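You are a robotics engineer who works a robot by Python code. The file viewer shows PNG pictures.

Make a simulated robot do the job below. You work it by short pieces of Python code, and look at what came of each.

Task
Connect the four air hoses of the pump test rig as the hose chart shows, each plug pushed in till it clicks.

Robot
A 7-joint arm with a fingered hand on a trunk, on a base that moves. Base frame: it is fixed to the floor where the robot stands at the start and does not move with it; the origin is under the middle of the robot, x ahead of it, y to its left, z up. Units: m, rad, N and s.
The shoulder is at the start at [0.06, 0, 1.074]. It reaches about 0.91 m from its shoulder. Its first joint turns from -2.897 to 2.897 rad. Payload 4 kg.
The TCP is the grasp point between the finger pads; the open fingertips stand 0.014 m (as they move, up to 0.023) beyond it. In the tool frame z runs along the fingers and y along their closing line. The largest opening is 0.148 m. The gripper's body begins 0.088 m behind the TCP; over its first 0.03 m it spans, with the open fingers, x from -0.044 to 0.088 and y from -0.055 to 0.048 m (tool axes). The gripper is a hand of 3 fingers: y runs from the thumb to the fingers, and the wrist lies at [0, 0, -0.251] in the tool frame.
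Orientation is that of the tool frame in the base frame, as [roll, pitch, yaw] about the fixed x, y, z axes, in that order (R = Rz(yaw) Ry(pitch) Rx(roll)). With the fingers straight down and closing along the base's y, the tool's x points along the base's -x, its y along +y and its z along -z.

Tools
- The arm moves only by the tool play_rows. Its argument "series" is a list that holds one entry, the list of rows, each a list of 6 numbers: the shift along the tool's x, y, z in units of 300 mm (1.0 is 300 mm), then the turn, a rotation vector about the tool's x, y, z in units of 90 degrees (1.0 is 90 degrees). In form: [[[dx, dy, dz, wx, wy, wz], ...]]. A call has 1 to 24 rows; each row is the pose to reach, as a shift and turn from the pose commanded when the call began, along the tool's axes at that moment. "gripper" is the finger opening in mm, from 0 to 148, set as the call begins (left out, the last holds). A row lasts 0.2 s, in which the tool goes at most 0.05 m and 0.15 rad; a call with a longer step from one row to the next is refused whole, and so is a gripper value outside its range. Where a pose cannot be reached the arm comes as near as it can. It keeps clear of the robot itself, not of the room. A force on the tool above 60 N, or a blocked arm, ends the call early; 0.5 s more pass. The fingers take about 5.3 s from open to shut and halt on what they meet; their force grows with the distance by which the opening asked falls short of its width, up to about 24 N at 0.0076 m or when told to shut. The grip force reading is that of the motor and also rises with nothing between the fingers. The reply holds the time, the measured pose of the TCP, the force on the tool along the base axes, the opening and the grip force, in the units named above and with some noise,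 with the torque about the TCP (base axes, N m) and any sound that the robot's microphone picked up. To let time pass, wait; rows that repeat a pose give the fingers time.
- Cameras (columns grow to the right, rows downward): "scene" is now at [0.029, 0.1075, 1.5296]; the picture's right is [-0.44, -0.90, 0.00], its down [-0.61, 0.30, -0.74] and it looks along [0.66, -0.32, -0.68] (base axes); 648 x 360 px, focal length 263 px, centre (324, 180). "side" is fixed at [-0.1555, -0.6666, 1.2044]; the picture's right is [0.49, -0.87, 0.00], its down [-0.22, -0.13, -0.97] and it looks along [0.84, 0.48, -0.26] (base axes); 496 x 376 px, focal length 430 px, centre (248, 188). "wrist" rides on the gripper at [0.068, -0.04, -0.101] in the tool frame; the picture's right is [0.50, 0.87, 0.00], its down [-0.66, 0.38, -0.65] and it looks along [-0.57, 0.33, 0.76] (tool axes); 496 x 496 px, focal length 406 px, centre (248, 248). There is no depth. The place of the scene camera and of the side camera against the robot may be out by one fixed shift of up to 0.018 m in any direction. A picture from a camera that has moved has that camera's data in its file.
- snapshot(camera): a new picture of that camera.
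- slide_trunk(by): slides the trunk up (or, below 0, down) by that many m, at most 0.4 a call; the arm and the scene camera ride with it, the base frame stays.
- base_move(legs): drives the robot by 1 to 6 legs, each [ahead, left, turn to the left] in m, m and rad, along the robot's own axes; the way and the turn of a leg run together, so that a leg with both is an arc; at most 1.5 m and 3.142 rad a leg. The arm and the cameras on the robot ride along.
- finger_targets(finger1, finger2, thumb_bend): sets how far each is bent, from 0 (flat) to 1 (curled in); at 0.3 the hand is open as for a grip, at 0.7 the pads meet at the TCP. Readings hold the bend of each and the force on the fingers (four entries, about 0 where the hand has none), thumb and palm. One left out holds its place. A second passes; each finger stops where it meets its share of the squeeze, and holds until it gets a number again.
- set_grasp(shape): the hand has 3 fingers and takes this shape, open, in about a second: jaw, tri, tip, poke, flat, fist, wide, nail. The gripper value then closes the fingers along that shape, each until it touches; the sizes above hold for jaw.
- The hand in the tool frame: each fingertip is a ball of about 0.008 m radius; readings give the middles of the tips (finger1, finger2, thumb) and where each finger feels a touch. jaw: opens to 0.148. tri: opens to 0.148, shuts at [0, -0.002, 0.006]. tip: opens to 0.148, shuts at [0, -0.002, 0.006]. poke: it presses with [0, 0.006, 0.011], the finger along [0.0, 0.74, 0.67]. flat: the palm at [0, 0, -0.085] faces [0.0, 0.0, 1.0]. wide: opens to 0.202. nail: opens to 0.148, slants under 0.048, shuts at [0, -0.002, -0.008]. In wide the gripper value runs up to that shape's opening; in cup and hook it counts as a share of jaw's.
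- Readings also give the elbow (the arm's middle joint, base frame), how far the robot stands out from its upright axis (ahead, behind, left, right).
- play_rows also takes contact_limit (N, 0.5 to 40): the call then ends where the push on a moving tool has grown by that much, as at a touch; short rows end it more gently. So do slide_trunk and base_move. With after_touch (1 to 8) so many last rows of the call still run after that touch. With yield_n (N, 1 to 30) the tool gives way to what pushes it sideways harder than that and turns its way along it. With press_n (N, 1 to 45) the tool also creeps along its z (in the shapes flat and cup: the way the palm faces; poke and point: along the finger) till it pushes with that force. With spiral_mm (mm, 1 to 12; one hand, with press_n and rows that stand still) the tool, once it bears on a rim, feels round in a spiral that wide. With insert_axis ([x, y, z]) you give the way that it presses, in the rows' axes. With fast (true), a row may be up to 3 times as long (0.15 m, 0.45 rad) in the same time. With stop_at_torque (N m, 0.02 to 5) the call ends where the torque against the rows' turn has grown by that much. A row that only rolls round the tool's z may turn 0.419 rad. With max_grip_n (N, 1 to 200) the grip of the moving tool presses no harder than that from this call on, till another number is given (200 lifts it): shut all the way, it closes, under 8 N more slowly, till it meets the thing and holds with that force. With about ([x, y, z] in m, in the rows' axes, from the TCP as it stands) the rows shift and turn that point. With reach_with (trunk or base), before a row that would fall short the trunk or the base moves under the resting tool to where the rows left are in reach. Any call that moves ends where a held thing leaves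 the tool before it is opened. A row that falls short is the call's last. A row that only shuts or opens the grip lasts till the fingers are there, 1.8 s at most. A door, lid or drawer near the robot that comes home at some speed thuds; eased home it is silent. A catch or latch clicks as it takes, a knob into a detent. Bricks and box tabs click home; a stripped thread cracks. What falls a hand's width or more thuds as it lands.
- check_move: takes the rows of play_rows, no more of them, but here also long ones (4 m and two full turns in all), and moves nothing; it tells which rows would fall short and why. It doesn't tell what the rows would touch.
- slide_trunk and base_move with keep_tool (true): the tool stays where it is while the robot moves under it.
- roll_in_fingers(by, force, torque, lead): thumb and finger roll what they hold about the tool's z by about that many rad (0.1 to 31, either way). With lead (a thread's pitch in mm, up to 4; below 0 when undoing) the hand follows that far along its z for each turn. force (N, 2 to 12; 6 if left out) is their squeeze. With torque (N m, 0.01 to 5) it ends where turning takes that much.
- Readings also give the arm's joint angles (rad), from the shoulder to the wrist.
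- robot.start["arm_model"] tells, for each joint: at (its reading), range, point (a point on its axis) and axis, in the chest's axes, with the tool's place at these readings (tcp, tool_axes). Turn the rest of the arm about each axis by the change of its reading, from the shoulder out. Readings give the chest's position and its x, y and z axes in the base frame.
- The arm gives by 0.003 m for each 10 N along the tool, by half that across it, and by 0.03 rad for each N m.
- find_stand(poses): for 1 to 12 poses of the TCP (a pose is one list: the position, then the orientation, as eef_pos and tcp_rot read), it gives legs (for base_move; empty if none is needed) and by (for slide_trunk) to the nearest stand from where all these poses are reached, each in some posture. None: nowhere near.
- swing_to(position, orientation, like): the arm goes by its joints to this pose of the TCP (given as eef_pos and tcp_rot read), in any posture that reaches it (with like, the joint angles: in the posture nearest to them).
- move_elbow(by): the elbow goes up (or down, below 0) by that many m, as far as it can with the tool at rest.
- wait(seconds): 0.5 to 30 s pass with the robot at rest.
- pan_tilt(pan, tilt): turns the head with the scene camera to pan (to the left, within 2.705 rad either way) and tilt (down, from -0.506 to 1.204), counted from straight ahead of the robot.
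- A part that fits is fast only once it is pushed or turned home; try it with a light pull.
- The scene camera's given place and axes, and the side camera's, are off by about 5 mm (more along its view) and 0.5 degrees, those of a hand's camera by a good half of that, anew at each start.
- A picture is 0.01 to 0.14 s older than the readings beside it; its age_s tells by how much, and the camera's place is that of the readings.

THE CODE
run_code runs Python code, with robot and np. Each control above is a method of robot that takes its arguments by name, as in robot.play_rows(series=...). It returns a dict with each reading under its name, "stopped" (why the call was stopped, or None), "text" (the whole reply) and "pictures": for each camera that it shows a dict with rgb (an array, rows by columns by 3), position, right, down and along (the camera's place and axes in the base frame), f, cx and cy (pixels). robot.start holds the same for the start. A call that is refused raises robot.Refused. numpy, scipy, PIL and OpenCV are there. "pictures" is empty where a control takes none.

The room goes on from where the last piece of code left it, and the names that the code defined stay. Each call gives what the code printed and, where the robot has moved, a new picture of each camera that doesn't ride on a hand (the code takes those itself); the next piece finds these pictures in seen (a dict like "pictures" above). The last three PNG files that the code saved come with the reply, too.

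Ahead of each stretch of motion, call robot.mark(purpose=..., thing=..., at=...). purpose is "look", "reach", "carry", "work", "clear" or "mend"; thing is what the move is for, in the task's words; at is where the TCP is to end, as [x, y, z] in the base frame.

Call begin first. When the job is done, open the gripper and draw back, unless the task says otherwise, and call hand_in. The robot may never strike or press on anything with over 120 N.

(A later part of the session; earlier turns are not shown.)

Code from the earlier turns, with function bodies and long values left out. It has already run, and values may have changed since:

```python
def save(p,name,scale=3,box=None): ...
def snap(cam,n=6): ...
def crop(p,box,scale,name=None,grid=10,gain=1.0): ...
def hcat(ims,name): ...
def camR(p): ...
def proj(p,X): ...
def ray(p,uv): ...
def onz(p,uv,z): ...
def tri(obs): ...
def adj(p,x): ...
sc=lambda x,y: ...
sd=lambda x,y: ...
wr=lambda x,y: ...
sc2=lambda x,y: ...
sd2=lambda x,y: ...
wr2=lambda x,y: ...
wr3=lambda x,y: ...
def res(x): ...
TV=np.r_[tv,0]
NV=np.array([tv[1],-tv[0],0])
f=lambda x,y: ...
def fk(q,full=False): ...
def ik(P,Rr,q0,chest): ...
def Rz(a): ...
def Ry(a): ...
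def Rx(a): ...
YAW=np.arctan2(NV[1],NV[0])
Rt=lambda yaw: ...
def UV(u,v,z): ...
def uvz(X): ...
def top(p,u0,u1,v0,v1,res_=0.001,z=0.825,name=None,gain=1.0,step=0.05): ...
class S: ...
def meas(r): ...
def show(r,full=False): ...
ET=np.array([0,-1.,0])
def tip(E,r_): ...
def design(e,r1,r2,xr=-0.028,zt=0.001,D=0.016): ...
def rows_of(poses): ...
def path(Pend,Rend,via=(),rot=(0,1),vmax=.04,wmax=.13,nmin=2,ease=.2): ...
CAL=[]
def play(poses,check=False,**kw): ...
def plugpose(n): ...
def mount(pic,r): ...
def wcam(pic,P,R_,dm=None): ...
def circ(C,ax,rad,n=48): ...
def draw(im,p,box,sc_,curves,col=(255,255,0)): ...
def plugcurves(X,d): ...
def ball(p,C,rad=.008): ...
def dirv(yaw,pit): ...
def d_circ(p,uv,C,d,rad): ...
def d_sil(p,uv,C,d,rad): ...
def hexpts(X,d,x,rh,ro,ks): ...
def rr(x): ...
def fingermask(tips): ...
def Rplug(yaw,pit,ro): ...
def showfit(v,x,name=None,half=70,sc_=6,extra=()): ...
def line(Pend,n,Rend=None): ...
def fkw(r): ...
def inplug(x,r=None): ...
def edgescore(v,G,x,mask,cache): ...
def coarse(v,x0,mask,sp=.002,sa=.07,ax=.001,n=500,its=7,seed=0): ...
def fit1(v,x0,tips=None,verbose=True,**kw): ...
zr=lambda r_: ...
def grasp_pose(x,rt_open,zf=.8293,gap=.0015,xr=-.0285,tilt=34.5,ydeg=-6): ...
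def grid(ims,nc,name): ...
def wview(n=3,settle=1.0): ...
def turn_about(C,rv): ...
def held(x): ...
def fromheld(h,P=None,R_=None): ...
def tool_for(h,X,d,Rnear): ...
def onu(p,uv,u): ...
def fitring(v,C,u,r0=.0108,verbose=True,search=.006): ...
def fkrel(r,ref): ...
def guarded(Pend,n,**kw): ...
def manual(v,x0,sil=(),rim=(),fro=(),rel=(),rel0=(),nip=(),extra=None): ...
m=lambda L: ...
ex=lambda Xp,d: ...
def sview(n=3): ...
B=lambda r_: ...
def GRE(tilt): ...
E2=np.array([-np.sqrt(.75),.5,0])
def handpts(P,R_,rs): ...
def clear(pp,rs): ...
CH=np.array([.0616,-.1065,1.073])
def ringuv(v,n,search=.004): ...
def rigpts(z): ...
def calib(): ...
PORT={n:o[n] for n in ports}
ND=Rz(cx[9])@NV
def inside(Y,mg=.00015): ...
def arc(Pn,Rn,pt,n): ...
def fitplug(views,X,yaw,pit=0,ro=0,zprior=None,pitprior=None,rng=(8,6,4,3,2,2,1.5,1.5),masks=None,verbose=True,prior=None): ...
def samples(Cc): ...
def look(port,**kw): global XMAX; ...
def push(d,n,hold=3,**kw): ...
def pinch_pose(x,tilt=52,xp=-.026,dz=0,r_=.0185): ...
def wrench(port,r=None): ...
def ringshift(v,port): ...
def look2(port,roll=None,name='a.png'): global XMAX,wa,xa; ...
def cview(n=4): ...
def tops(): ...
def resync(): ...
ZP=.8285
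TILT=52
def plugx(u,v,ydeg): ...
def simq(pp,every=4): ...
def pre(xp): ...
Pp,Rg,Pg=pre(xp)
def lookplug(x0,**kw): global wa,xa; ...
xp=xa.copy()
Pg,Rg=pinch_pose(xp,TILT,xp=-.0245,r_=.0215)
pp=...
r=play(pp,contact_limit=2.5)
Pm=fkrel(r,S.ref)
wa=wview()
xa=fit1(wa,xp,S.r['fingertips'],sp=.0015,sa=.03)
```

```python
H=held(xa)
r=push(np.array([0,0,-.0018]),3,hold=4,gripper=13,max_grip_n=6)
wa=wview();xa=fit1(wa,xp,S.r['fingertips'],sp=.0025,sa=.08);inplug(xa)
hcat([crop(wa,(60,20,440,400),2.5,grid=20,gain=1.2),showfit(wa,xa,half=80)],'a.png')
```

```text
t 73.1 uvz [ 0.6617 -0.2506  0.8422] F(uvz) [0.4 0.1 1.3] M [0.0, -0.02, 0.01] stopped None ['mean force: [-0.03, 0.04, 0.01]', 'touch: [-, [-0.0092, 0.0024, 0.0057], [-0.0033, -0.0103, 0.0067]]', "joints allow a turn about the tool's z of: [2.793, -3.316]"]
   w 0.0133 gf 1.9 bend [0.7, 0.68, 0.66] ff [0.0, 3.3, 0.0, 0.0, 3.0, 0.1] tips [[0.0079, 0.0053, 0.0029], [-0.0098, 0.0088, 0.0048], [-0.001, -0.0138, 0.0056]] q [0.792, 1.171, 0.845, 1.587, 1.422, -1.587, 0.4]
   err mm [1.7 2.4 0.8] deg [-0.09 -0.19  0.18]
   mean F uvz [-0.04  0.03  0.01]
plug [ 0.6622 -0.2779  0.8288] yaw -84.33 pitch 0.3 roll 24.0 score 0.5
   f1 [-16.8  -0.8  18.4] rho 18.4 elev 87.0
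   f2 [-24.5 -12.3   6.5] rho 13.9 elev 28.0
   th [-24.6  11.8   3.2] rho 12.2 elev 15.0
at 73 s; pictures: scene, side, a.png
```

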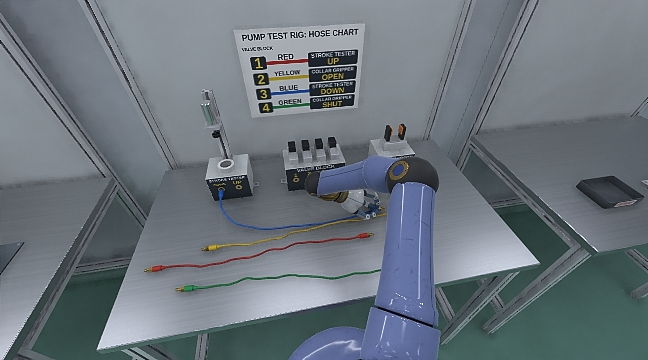

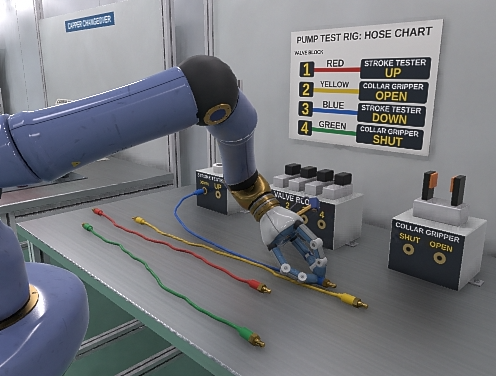

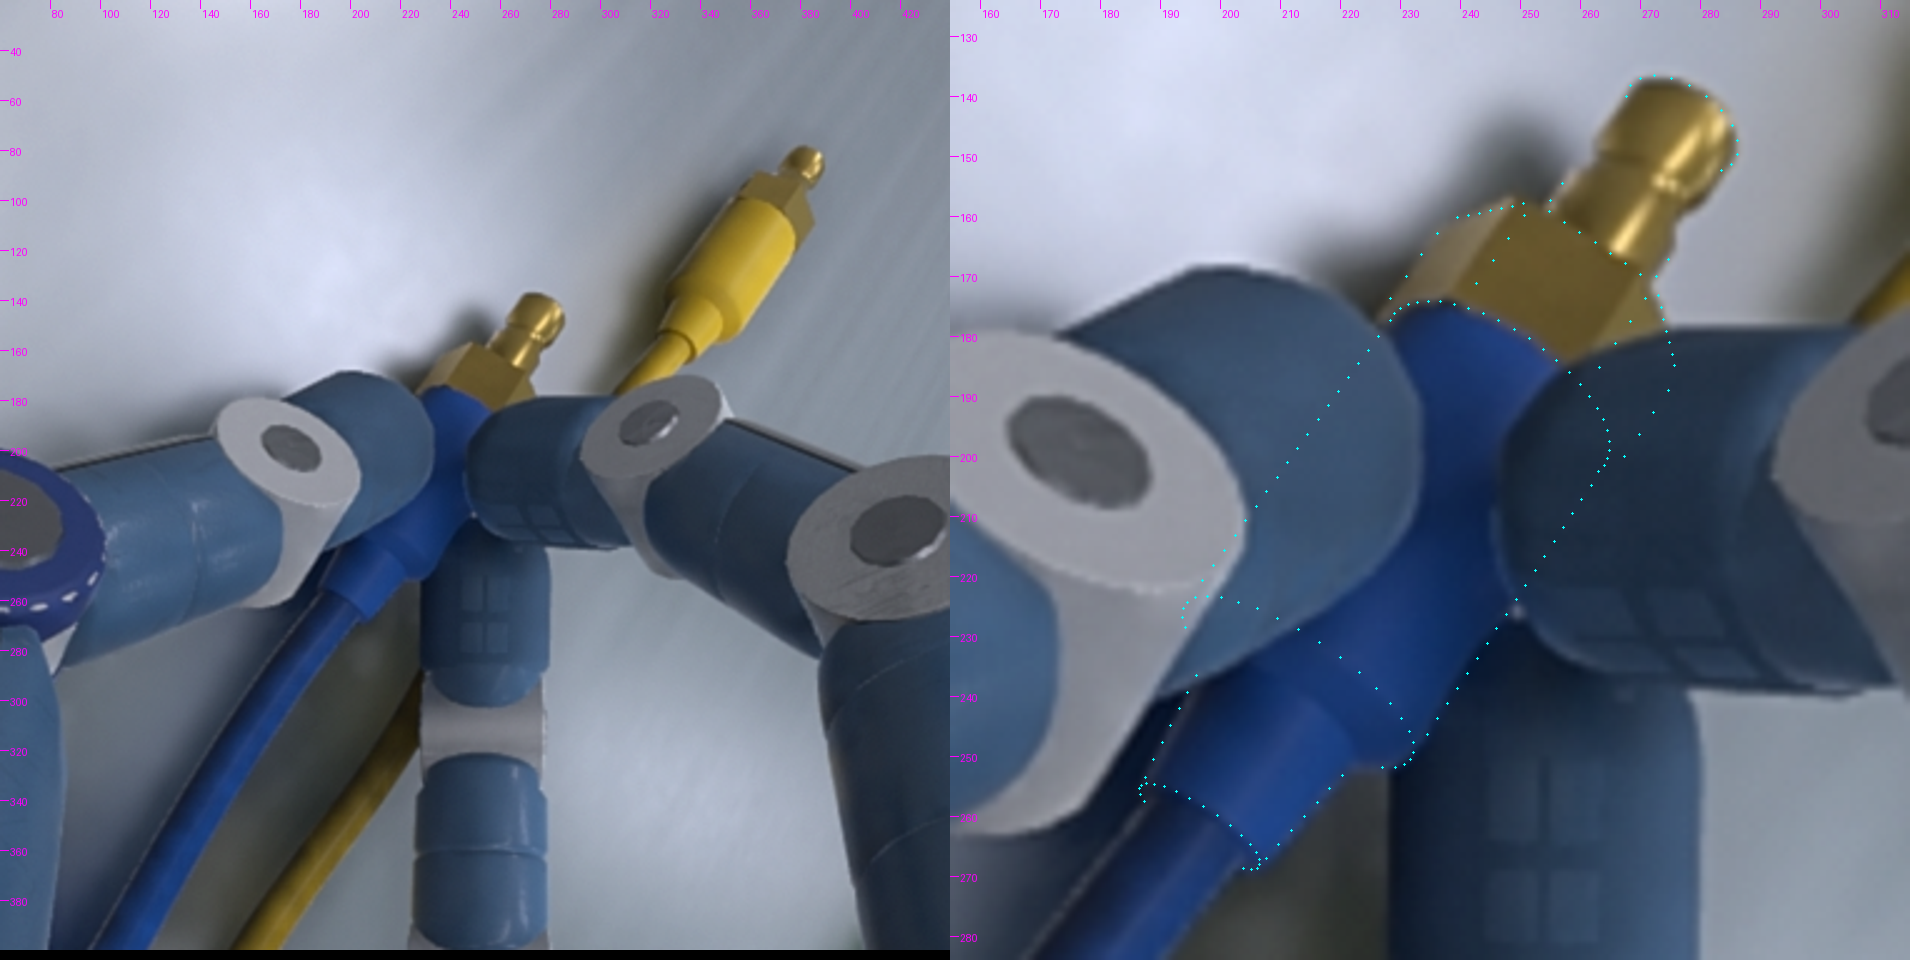

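```python
robot.mark(purpose='mend',thing='blue hose, right plug',at=(S.P-[0,0,.004]).tolist())
P_=S.P.copy();d=dirv(xa[3],0)
r=play([(P_+[0,0,-z]+d*z*.6,S.R) for z in(0,.0008,.0018,.0022)],gripper=21)
P_=S.P.copy()
r=play([(P_+[0,0,-z],S.R) for z in(.0008,.0016,.0022,.0022,.0022,.0022)],gripper=13,max_grip_n=8)
wa=wview();xa=fit1(wa,xa,S.r['fingertips'],sp=.0025,sa=.08);inplug(xa)
hcat([crop(wa,(60,20,440,400),2.5,grid=20,gain=1.2),showfit(wa,xa,half=80)],'a.png')
```

```text
t 74.9 uvz [ 0.6621 -0.2529  0.8396] F(uvz) [0.5 1.  3. ] M [0.04, 0.01, 0.01] stopped None ['touch: [-, -, [-0.0054, -0.0184, 0.0154]]', "joints allow a turn about the tool's z of: [2.793, -3.316]"]
   w 0.0209 gf 0.1 bend [0.68, 0.66, 0.64] ff [0.1, 0.1, 0.0, 0.1, 1.2, 0.0] tips [[0.0112, 0.0056, 0.0036], [-0.013, 0.0105, 0.0052], [0.0003, -0.0181, 0.0056]] q [0.794, 1.173, 0.843, 1.587, 1.419, -1.583, 0.4]
   err mm [1.9 1.4 0.4] deg [-0.09 -0.19  0.18]
t 76.5 uvz [ 0.6616 -0.2518  0.8382] F(uvz) [-0.1  2.   3.6] M [0.0, 0.01, 0.0] stopped None ['mean force: [0.61, 1.33, 3.91]', 'touch: [[0.0036, 0.0018, 0.0104], [-0.0096, 0.0042, 0.0057], [-0.0033, -0.0087, 0.0049]]', "joints allow a turn about the tool's z of: [2.793, -3.316]"]
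   w 0.0151 gf 7.7 bend [0.72, 0.68, 0.66] ff [4.3, 5.5, 0.1, 0.0, 6.4, 0.0] tips [[0.0056, 0.0038, 0.0015], [-0.0095, 0.0097, 0.0058], [0.0002, -0.0144, 0.0055]] q [0.792, 1.176, 0.841, 1.585, 1.417, -1.581, 0.403]
   err mm [1.4 2.5 1.2] deg [-0.16 -0.2   0.14]
plug [ 0.6629 -0.2775  0.8275] yaw -84.65 pitch -0.96 roll 37.4 score 0.6
   f1 [-18.3  -1.3  13.6] rho 13.6 elev 84.0
   f2 [-21.7 -13.8   2.9] rho 14.1 elev 12.0
   th [-22.7  12.    0.2] rho 12.0 elev 1.0
at 77 s; pictures: scene, side, a.png
```

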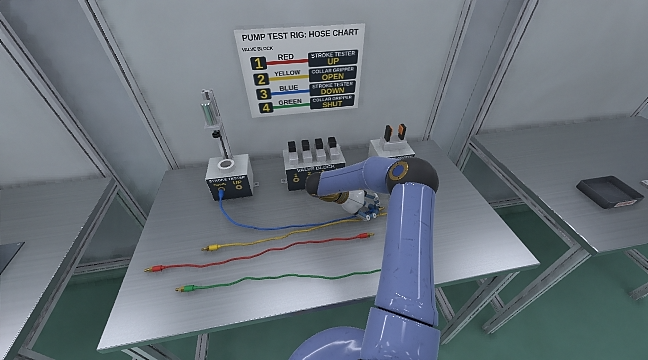

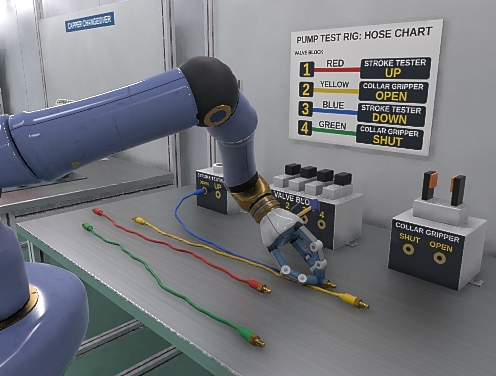

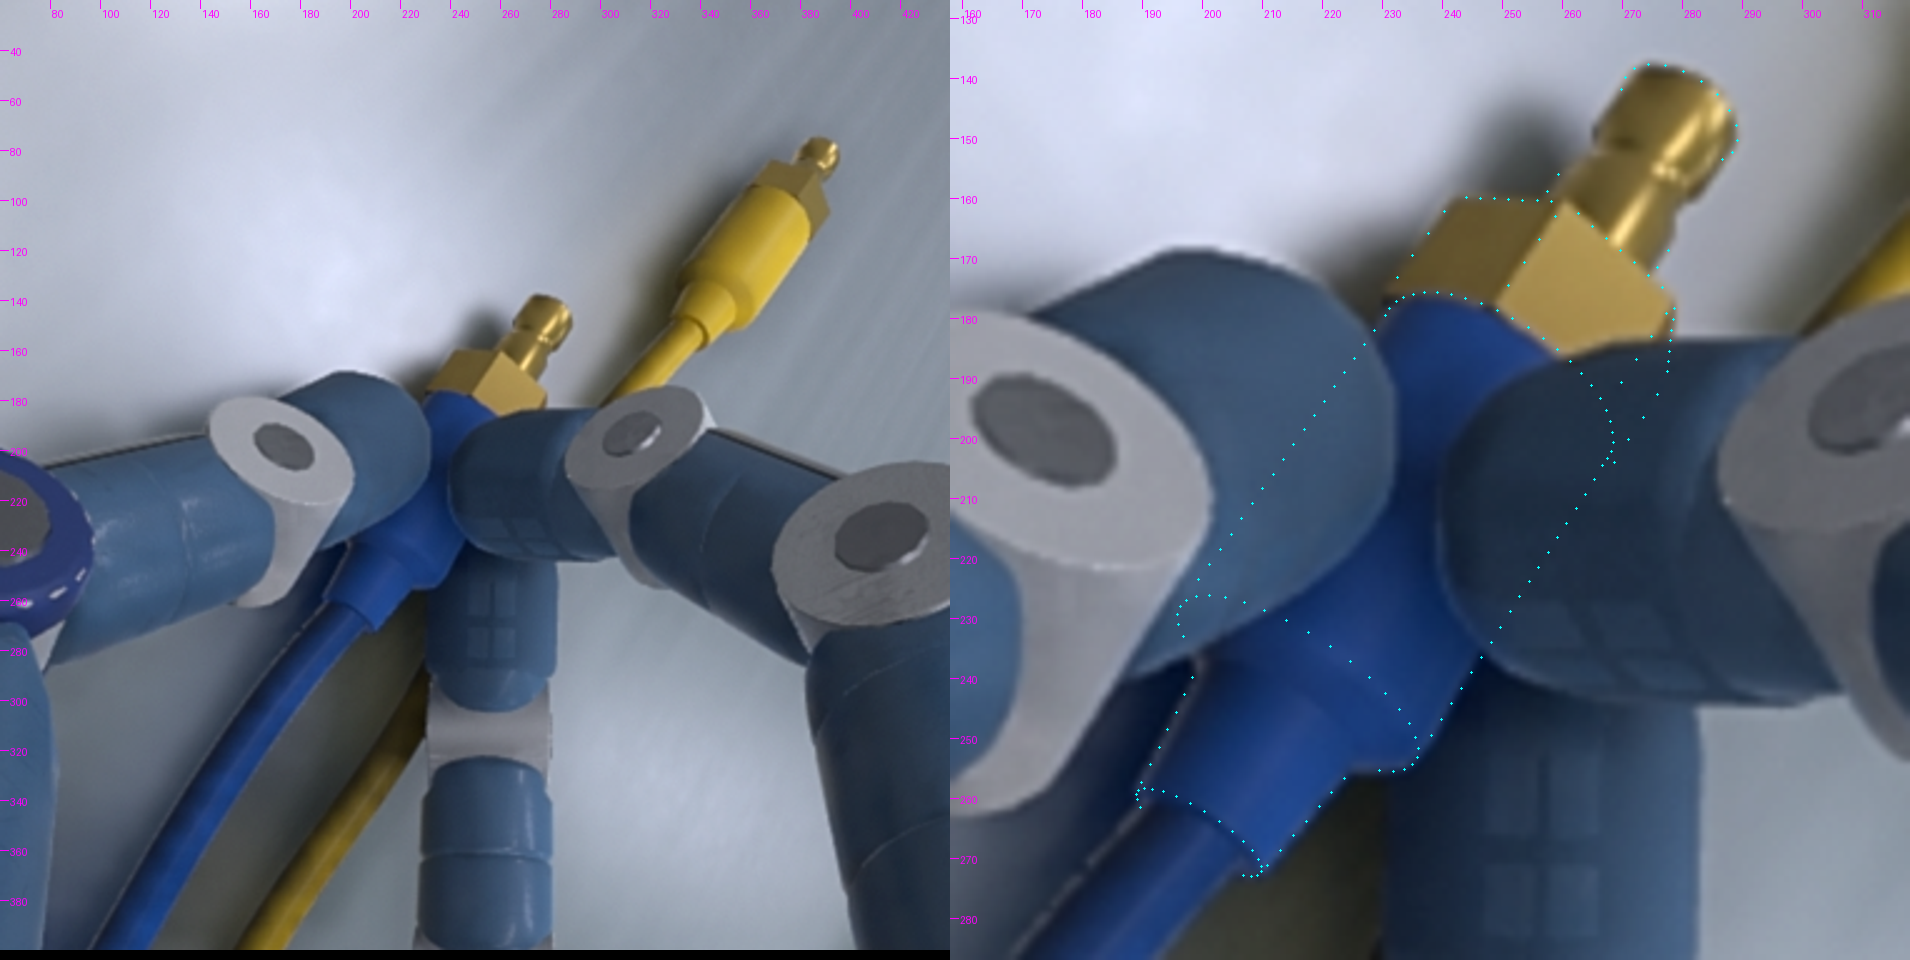

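```python
H=held(xa)
robot.mark(purpose='carry',thing='blue hose, right plug',at=(PORT['3']-.045*ND+[0,0,.01]).tolist())
r=play(path(S.P+[0,0,.018],S.R,vmax=.008))
def lookheld(**kw):
    global wa,xa,H
    wa=wview();xa=fit1(wa,fromheld(H),S.r['fingertips'],**dict(dict(sp=.002,sa=.08),**kw));inplug(xa);H=held(xa)
    hcat([crop(wa,(60,20,440,400),2.5,grid=20,gain=1.2),showfit(wa,xa,half=80)],'a.png')
lookheld()
```

```text
t 77.5 uvz [ 0.6621 -0.2531  0.8546] F(uvz) [-0.3  0.8  0.1] M [-0.02, 0.0, -0.02] stopped None ['touch: [-, [-0.0107, 0.0043, 0.0072], [-0.003, -0.0088, 0.0058]]', "joints allow a turn about the tool's z of: [2.793, -3.316]"]
   w 0.0139 gf 2.6 bend [0.7, 0.67, 0.66] ff [0.0, 2.5, 0.0, 0.1, 2.9, 0.0] tips [[0.0084, 0.0047, 0.0044], [-0.0111, 0.0097, 0.0053], [-0.001, -0.0149, 0.0061]] q [0.801, 1.141, 0.853, 1.597, 1.44, -1.587, 0.382]
   err mm [ 1.9  1.2 -0.4] deg [-0.06 -0.22  0.11]
plug [ 0.662  -0.2781  0.8451] yaw -86.1 pitch 0.94 roll 40.7 score 0.69
   f1 [-14.2  -0.4  15. ] rho 15.0 elev 89.0
   f2 [-23.  -14.2   3.3] rho 14.5 elev 13.0
   th [-23.7  12.2  -0. ] rho 12.2 elev -0.0
at 78 s; pictures: scene, side, a.png
```

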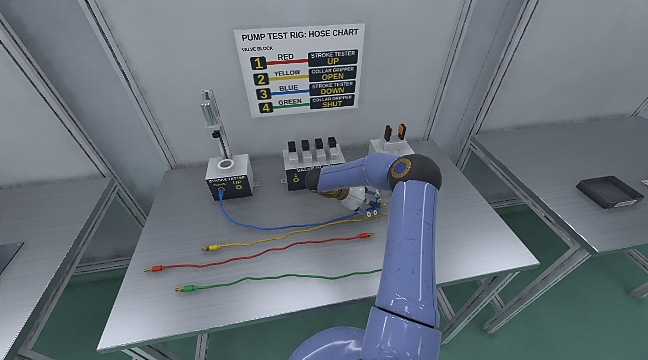

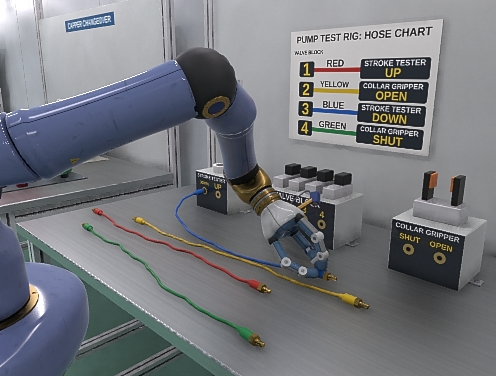

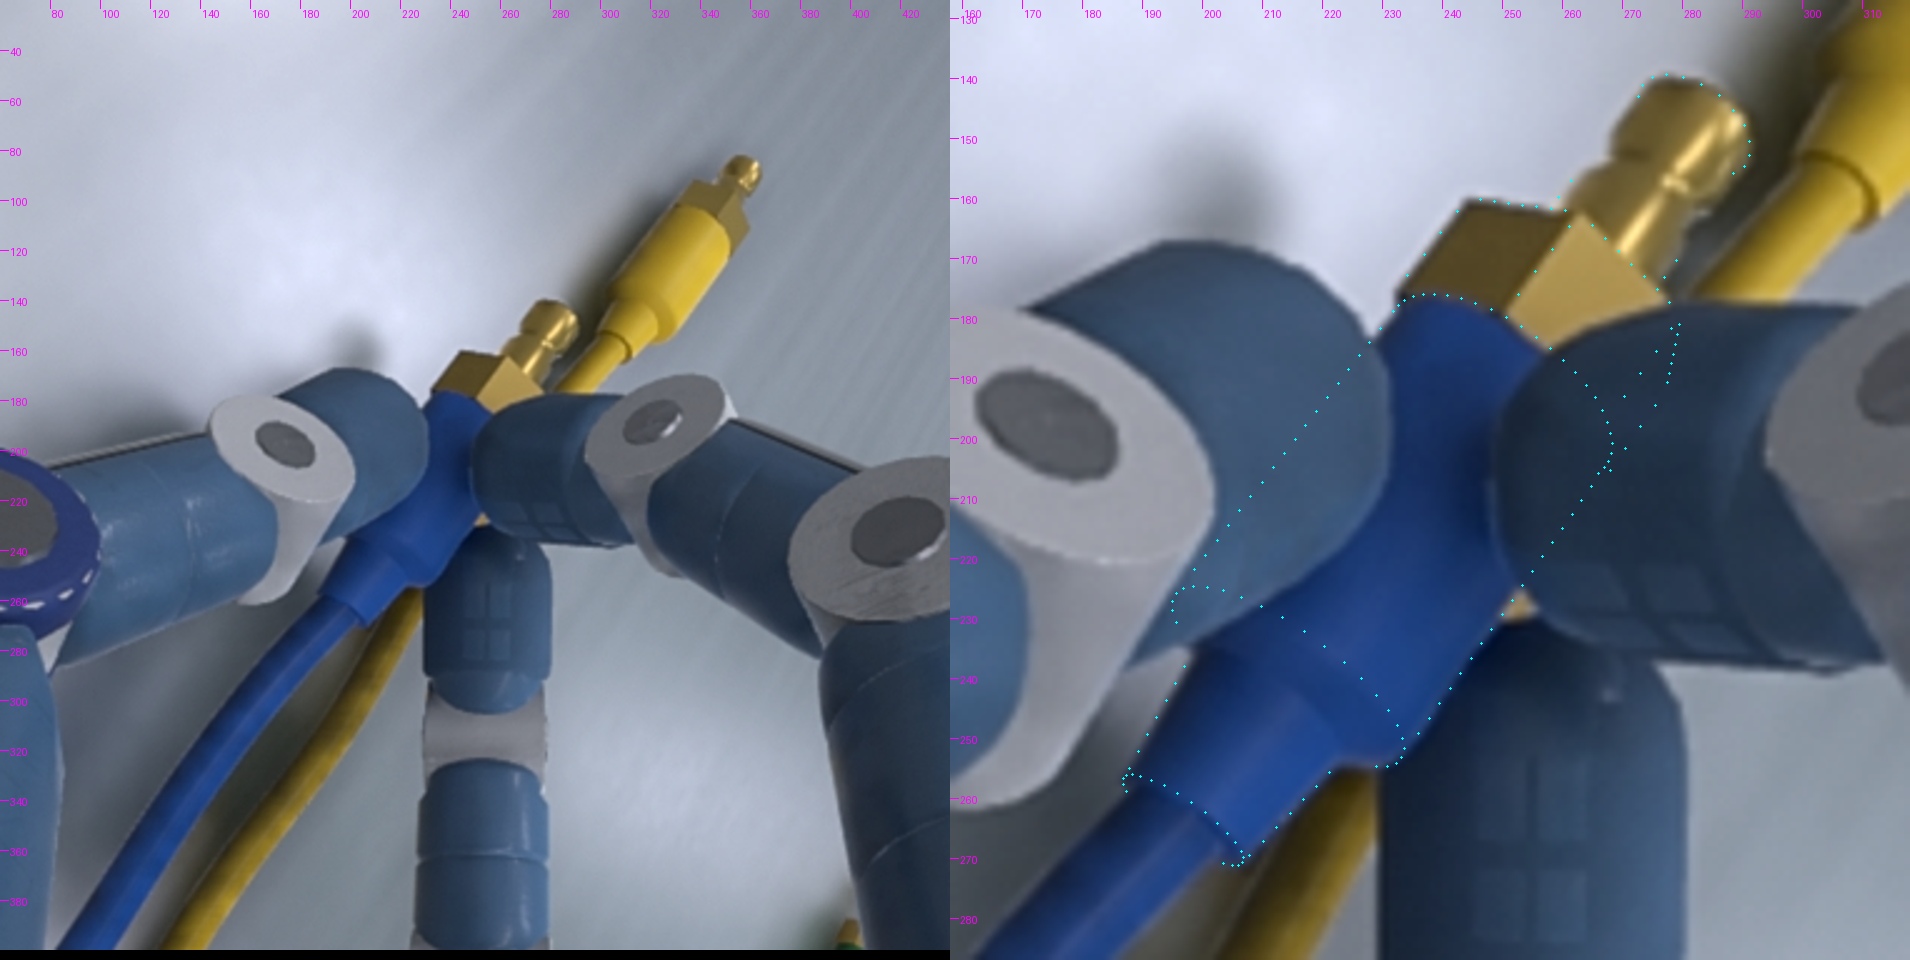

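```python
def carry(port,via=None,vmax=.03,check=True):
    x=fromheld(H);Pn,Rn=tool_for(H,PORT[port]-.023*ND,ND,Rz(YAW-x[3])@S.R)
    via=[S.P+(Pn-S.P)*[.25,.25,0]+[0,0,.04],Pn-.045*ND+[0,0,.004]] if via is None else via(Pn)
    pp=path(Pn,Rn,via=via,vmax=vmax,wmax=.12,rot=(0,.9));clear(pp,[.012,.015,.015])
    t=robot.check_move(series=[rows_of(pp)])['text'];print(t.split('\n')[0]);assert t.startswith('every row')
    robot.mark(purpose='carry',thing=THING,at=Pn.tolist())
    return play(pp)
THING='blue hose, right plug, to valve port 3'
r=carry('3')
look('3',sp=.002,sa=.1)
```

```text
rows 17 lowest body 0.872 ('palm', 0) lowest 0.84 ('th', 0) max u 0.79 ('f1', 16)
every row is in reach
t 81.4 uvz [ 0.772  -0.0988  0.8853] F(uvz) [-0.2  0.1  0.7] M [-0.04, 0.0, -0.01] stopped stopped in row 17: the held thing left the tool; the commanded pose is now the measured one ["joints allow a turn about the tool's z of: [4.189, -6.283]", 'stopped in row 17: the held thing left the tool; the commanded pose is now the measured one']
   w 0.0134 gf 0.2 bend [0.67, 0.67, 0.66] ff [0.0, 0.0, 0.0, 0.0, 0.1, 0.1] tips [[0.0116, 0.007, 0.0056], [-0.0129, 0.0068, 0.0053], [-0.0004, -0.0138, 0.0054]] q [1.025, 0.97, 0.929, 1.939, 0.691, -0.616, -0.183]
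   err mm [ 1.8  1.1 -0.7] deg [ 0.14 -0.02  0.15]
plug [ 0.7939 -0.0973  0.8814] yaw -0.86 pitch 8.74 roll 44.4 score 0.21
   f1 [-8.9 -3.4 13.1] rho 13.5 elev 75.0
   f2 [-25.  -15.3  -1. ] rho 15.3 elev -4.0
   th [-24.2   8.8  -0.7] rho 8.8 elev -5.0
ring [ 0.8168 -0.1037  0.8743] r 0.0114 n 68 mad 0.049
   tip-port mm [-7.2  2.1  8.1] ring-port [-0.  -4.  -1.4]
at 81 s; pictures: scene, side, a.png, b.png
```

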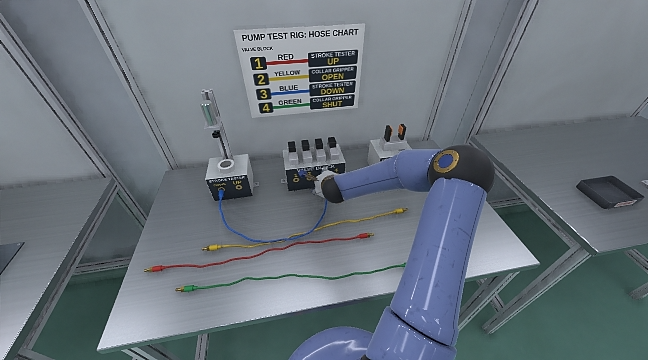

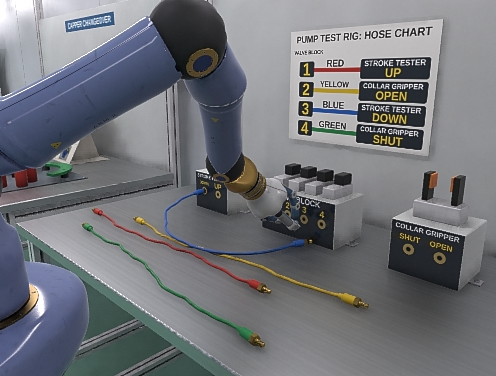

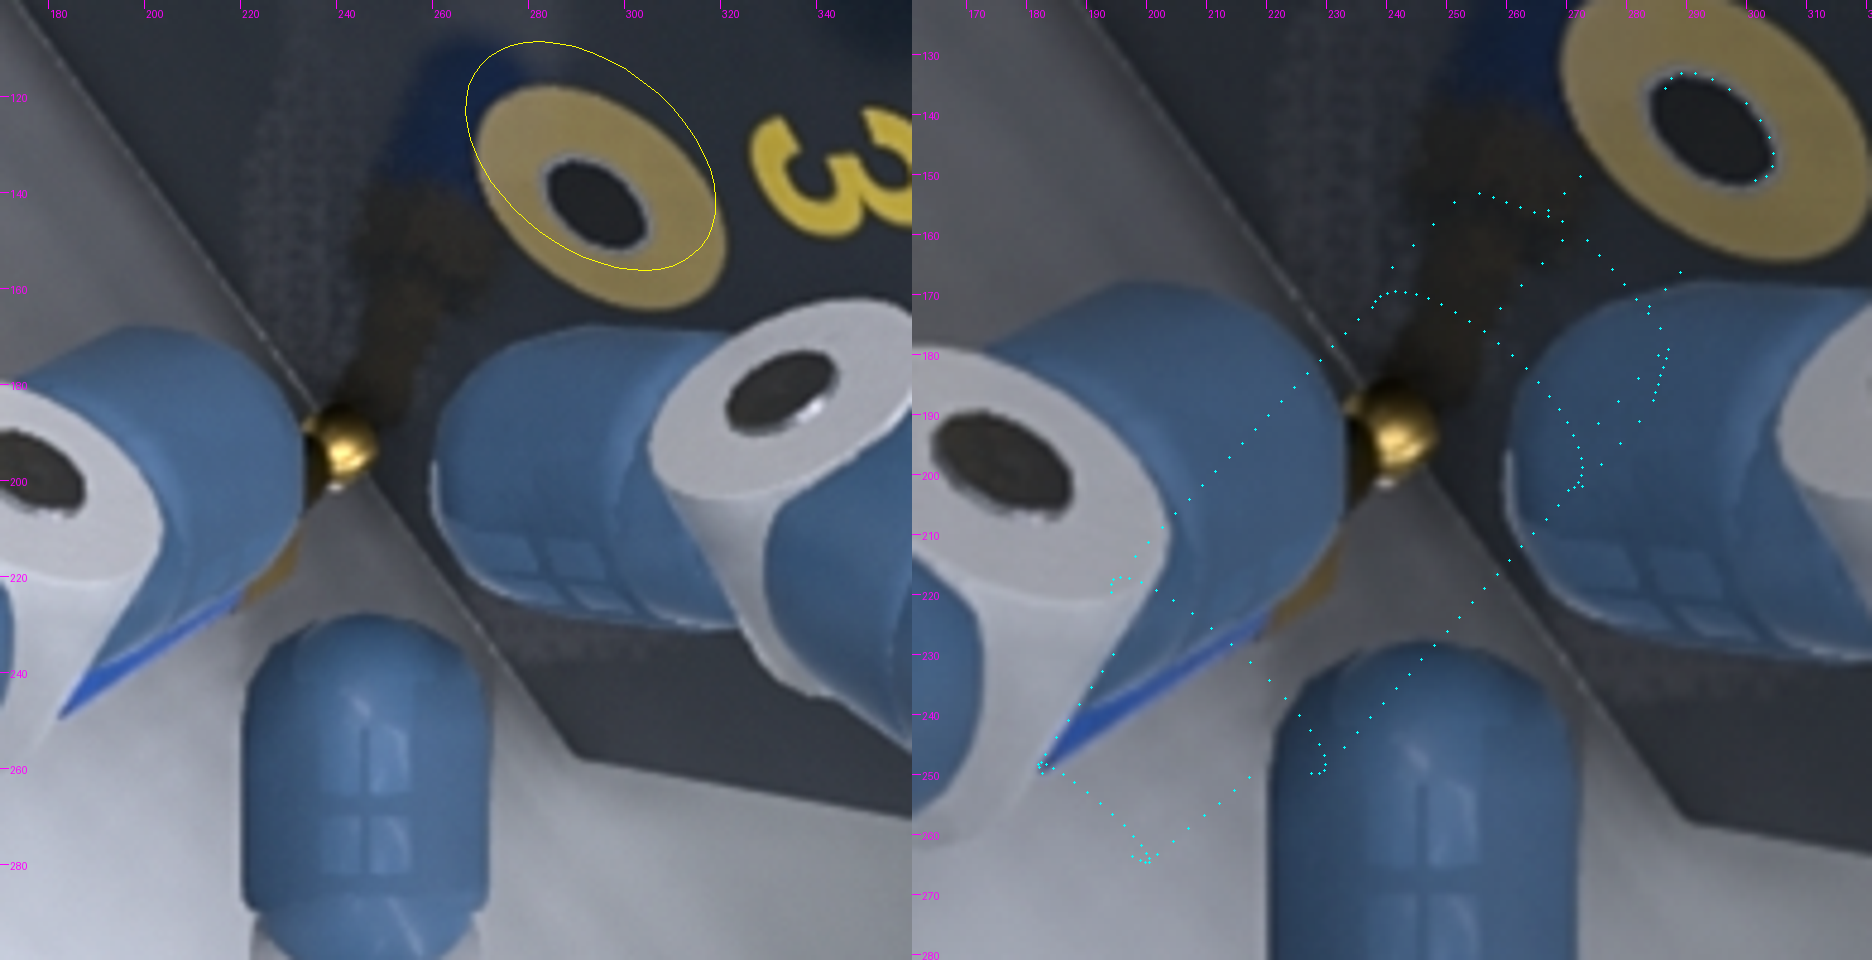

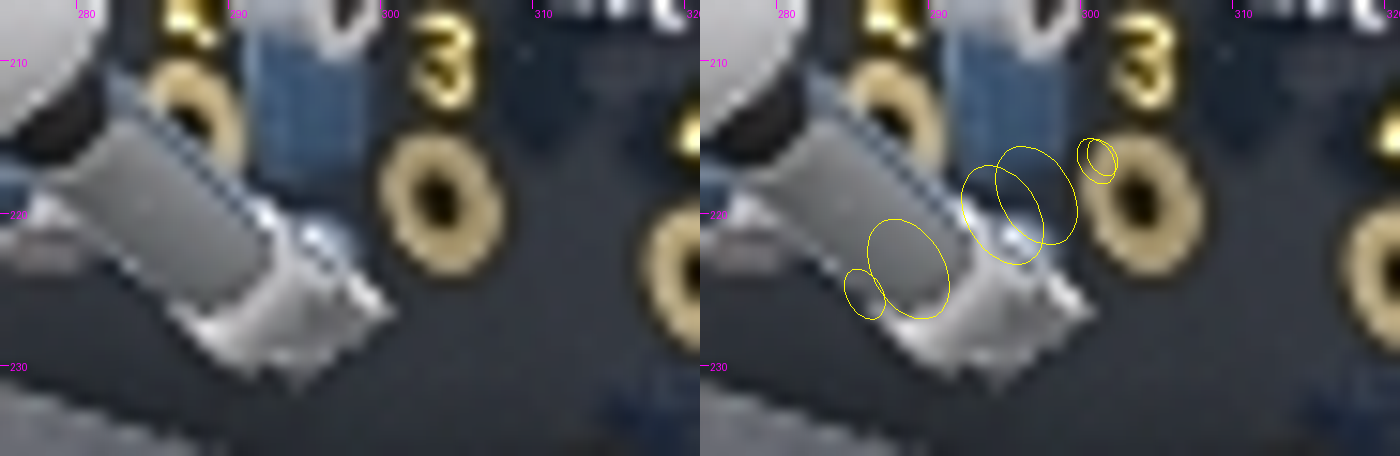

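```python
print([(uvz(meas(c[2])[0]-c[0])*1000).round(1) for c in CAL[-6:]])
S.P=S.P+UV(.0018,.0014,0);wa=wcam(wa,S.P,S.R);fitring(wa,PORT['3'],PORT['3']@NV,search=.003)
q=sview();crop(q,(270,220,335,262),20,'a.png',gain=1.5,grid=5);crop(wa,(0,100,330,420),3.5,'c.png',gain=1.4);tops()
```

```text
[array([-6. , -0.7,  1. ]), array([2.5, 1. , 0.6]), array([1.7, 2.4, 0.8]), array([1.9, 1.4, 0.4]), array([1.4, 2.5, 1.2]), array([ 1.9,  1.2, -0.4])]
ring [ 0.8168 -0.1009  0.8763] r 0.01119 n 67 mad 0.048
at 81 s; pictures: a.png, c.png, b.png
```

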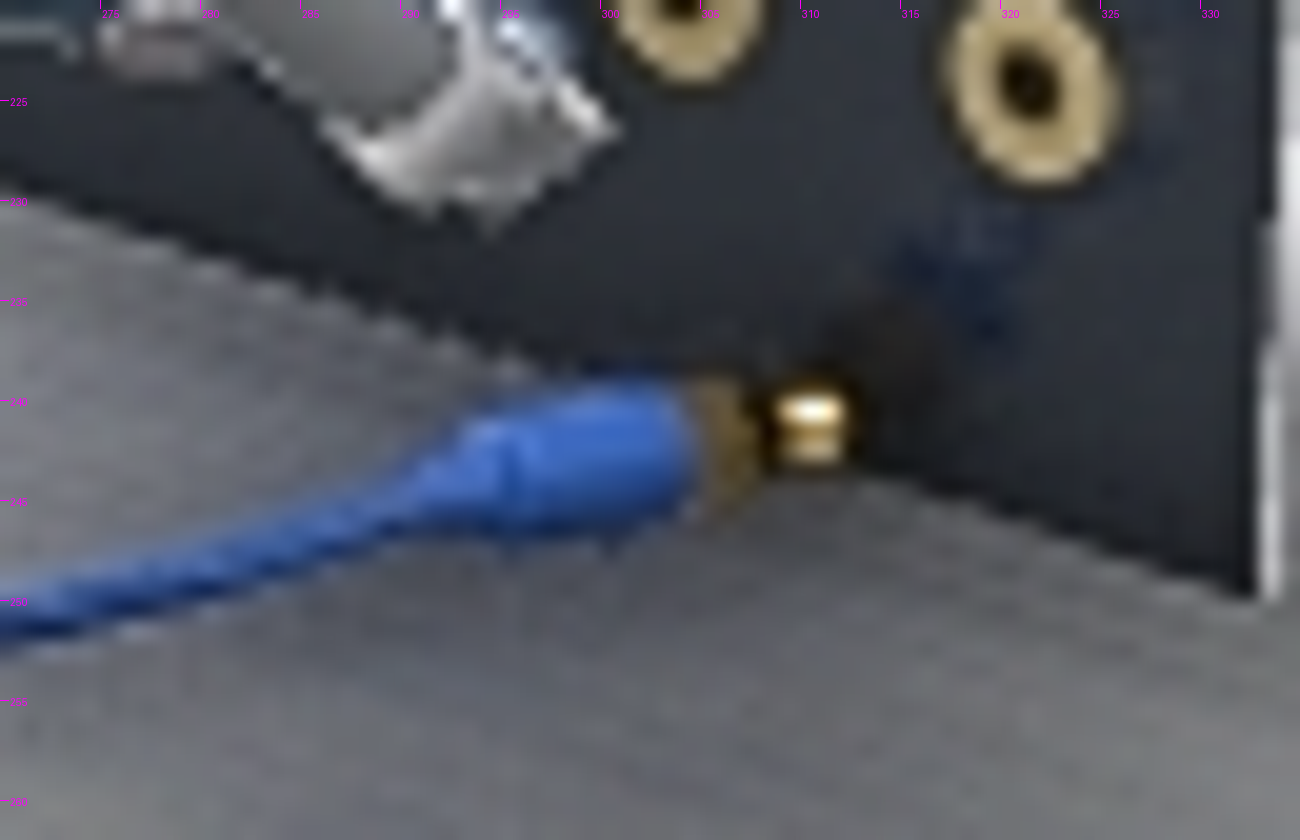

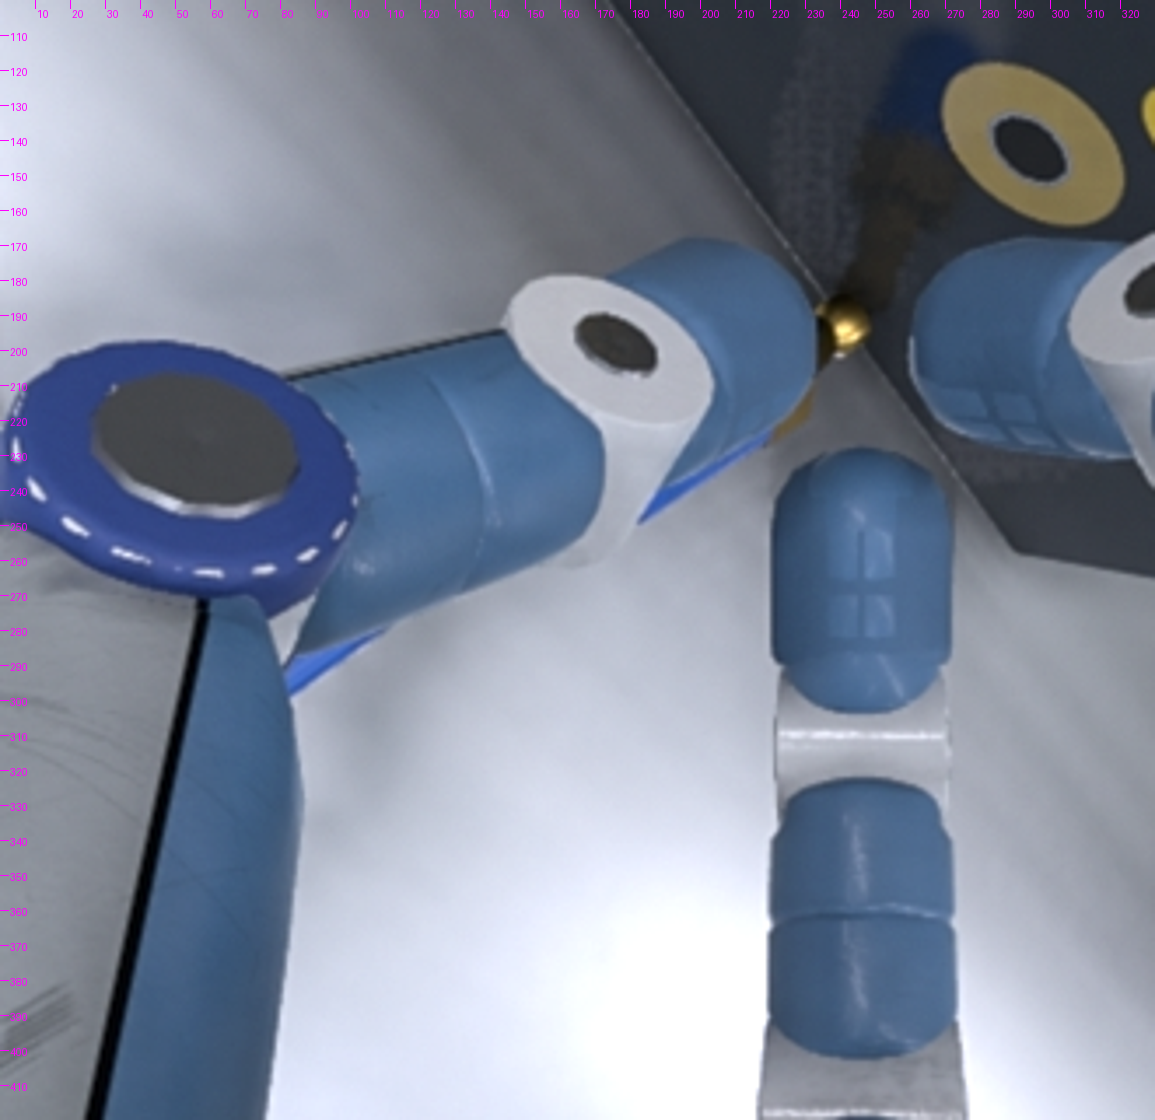

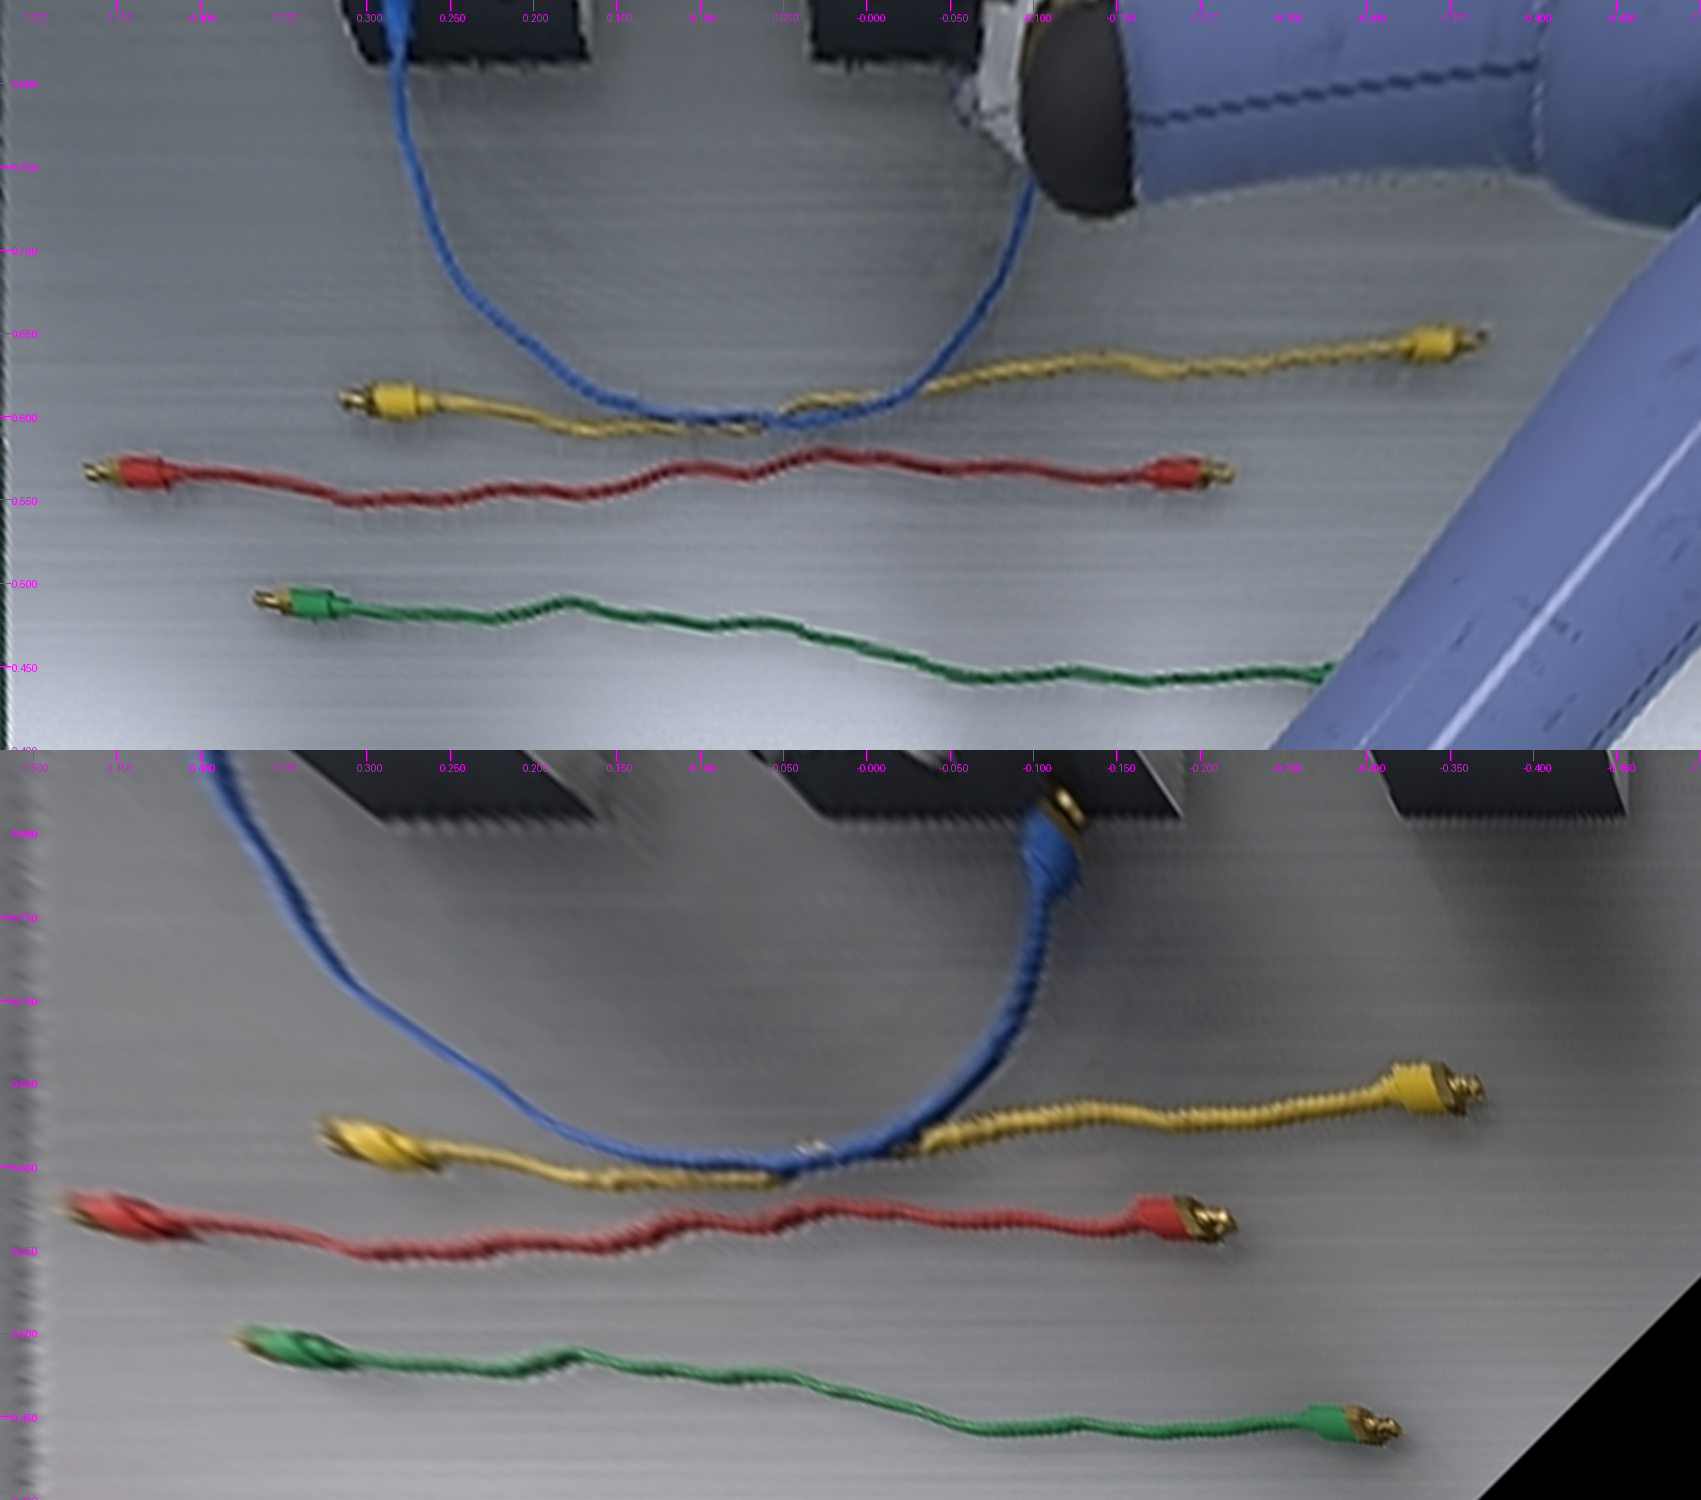

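```python
tp=tri([(q,(311.8,241.2)),(wa,(243,192))]);cs=onz(q,(299.7,243),ZP);print(uvz(tp),uvz(cs),uvz(onz(q,(311.8,241.2),ZP)))
d=onz(q,(311.8,241.2),ZP)-cs;xp=plugx(cs@NV,cs@TV,np.degrees(np.arctan2(d[1],d[0])-YAW));print(np.degrees(xp[3]-YAW))
B2,BT=0.665,0.615;R2=.082-.185*(B2-.3);RT=.082-.185*(BT-.3)
def jaw_pose(x,xp_=-.0245,zf=.8295,lat=.0165):
    R_=Rz(x[3])@GRE(TILT);a,b=R_@tip(E2,R2),R_@tip(ET,RT)
    ro=np.arcsin((a[2]-b[2]-.0003)/np.linalg.norm(a-b));R_=Rz(x[3])@Rx(ro)@GRE(TILT)
    f2=x[:3]+Rz(x[3])@[xp_,-lat,0];f2[2]=zf;return f2-R_@tip(E2,R2),R_
def pre(xp):
    Pg,Rg=jaw_pose(xp);return Pg-.022*dirv(xp[3],0)+[0,0,.012],Rg,Pg
Pp,Rg,Pg=pre(xp)
robot.mark(purpose='mend',thing='blue hose, right plug',at=Pg.tolist())
r=robot.finger_targets(finger1=0.62,finger2=B2,thumb_bend=BT);show(r)
pp=path(Pp,Rg,via=[Pp+[0,0,.02]],vmax=.012);clear(pp,[.023,R2,RT])
r=play(pp,max_grip_n=200)
lookplug(xp,sa=.12)
```

```text
[ 0.8148 -0.1265  0.8285] [ 0.7858 -0.1135  0.8285] [ 0.8147 -0.1265  0.8285]
-24.244829417118606
t 82.3 uvz [ 0.7721 -0.0988  0.8851] F(uvz) [-0.2 -0.1  0. ] M [0.02, 0.03, 0.05] stopped None ['mean force: [-0.06, -0.1, 0.17]']
   w 0.0252 gf 0.1 bend [0.63, 0.66, 0.61] ff [0.0, 0.0, 0.0, 0.1, 0.1, 0.0] tips [[0.019, 0.0116, 0.0044], [-0.0129, 0.0083, 0.0051], [0.0, -0.0234, 0.0062]] q [1.025, 0.972, 0.929, 1.939, 0.689, -0.618, -0.182]
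   err mm [ 0.1 -0.3 -0.9] deg [ 0.07 -0.08  0.07]
rows 5 lowest body 0.867 ('palm', 4) lowest 0.833 ('th', 4) max u 0.796 ('f1', 0)
t 83.6 uvz [ 0.7592 -0.1063  0.8504] F(uvz) [-0.  -0.2  0.3] M [-0.01, -0.01, 0.02] stopped None ["joints allow a turn about the tool's z of: [3.665, -6.283]"]
   w 0.0257 gf 0.1 bend [0.62, 0.66, 0.61] ff [0.1, 0.1, 0.0, 0.1, 0.1, 0.0] tips [[0.019, 0.0116, 0.0044], [-0.0129, 0.0083, 0.0051], [-0.0001, -0.0258, 0.0064]] q [0.927, 1.103, 0.951, 1.939, 0.749, -1.014, 0.106]
   err mm [ 0.7  0.3 -1.7] deg [0.18 0.22 0.07]
free fit [ 0.7996 -0.1192  0.8308] -0.8
plug [ 0.8005 -0.1203  0.8292] yaw -19.71 pitch 0.12 roll -20.8 score 0.54
   f1 [-27.2  -4.7  37.7] rho 37.9 elev 83.0
   f2 [-45.5 -13.9  13. ] rho 19.0 elev 43.0
   th [-45.2  22.5  11.1] rho 25.1 elev 26.0
at 84 s; pictures: scene, side, a.png
```

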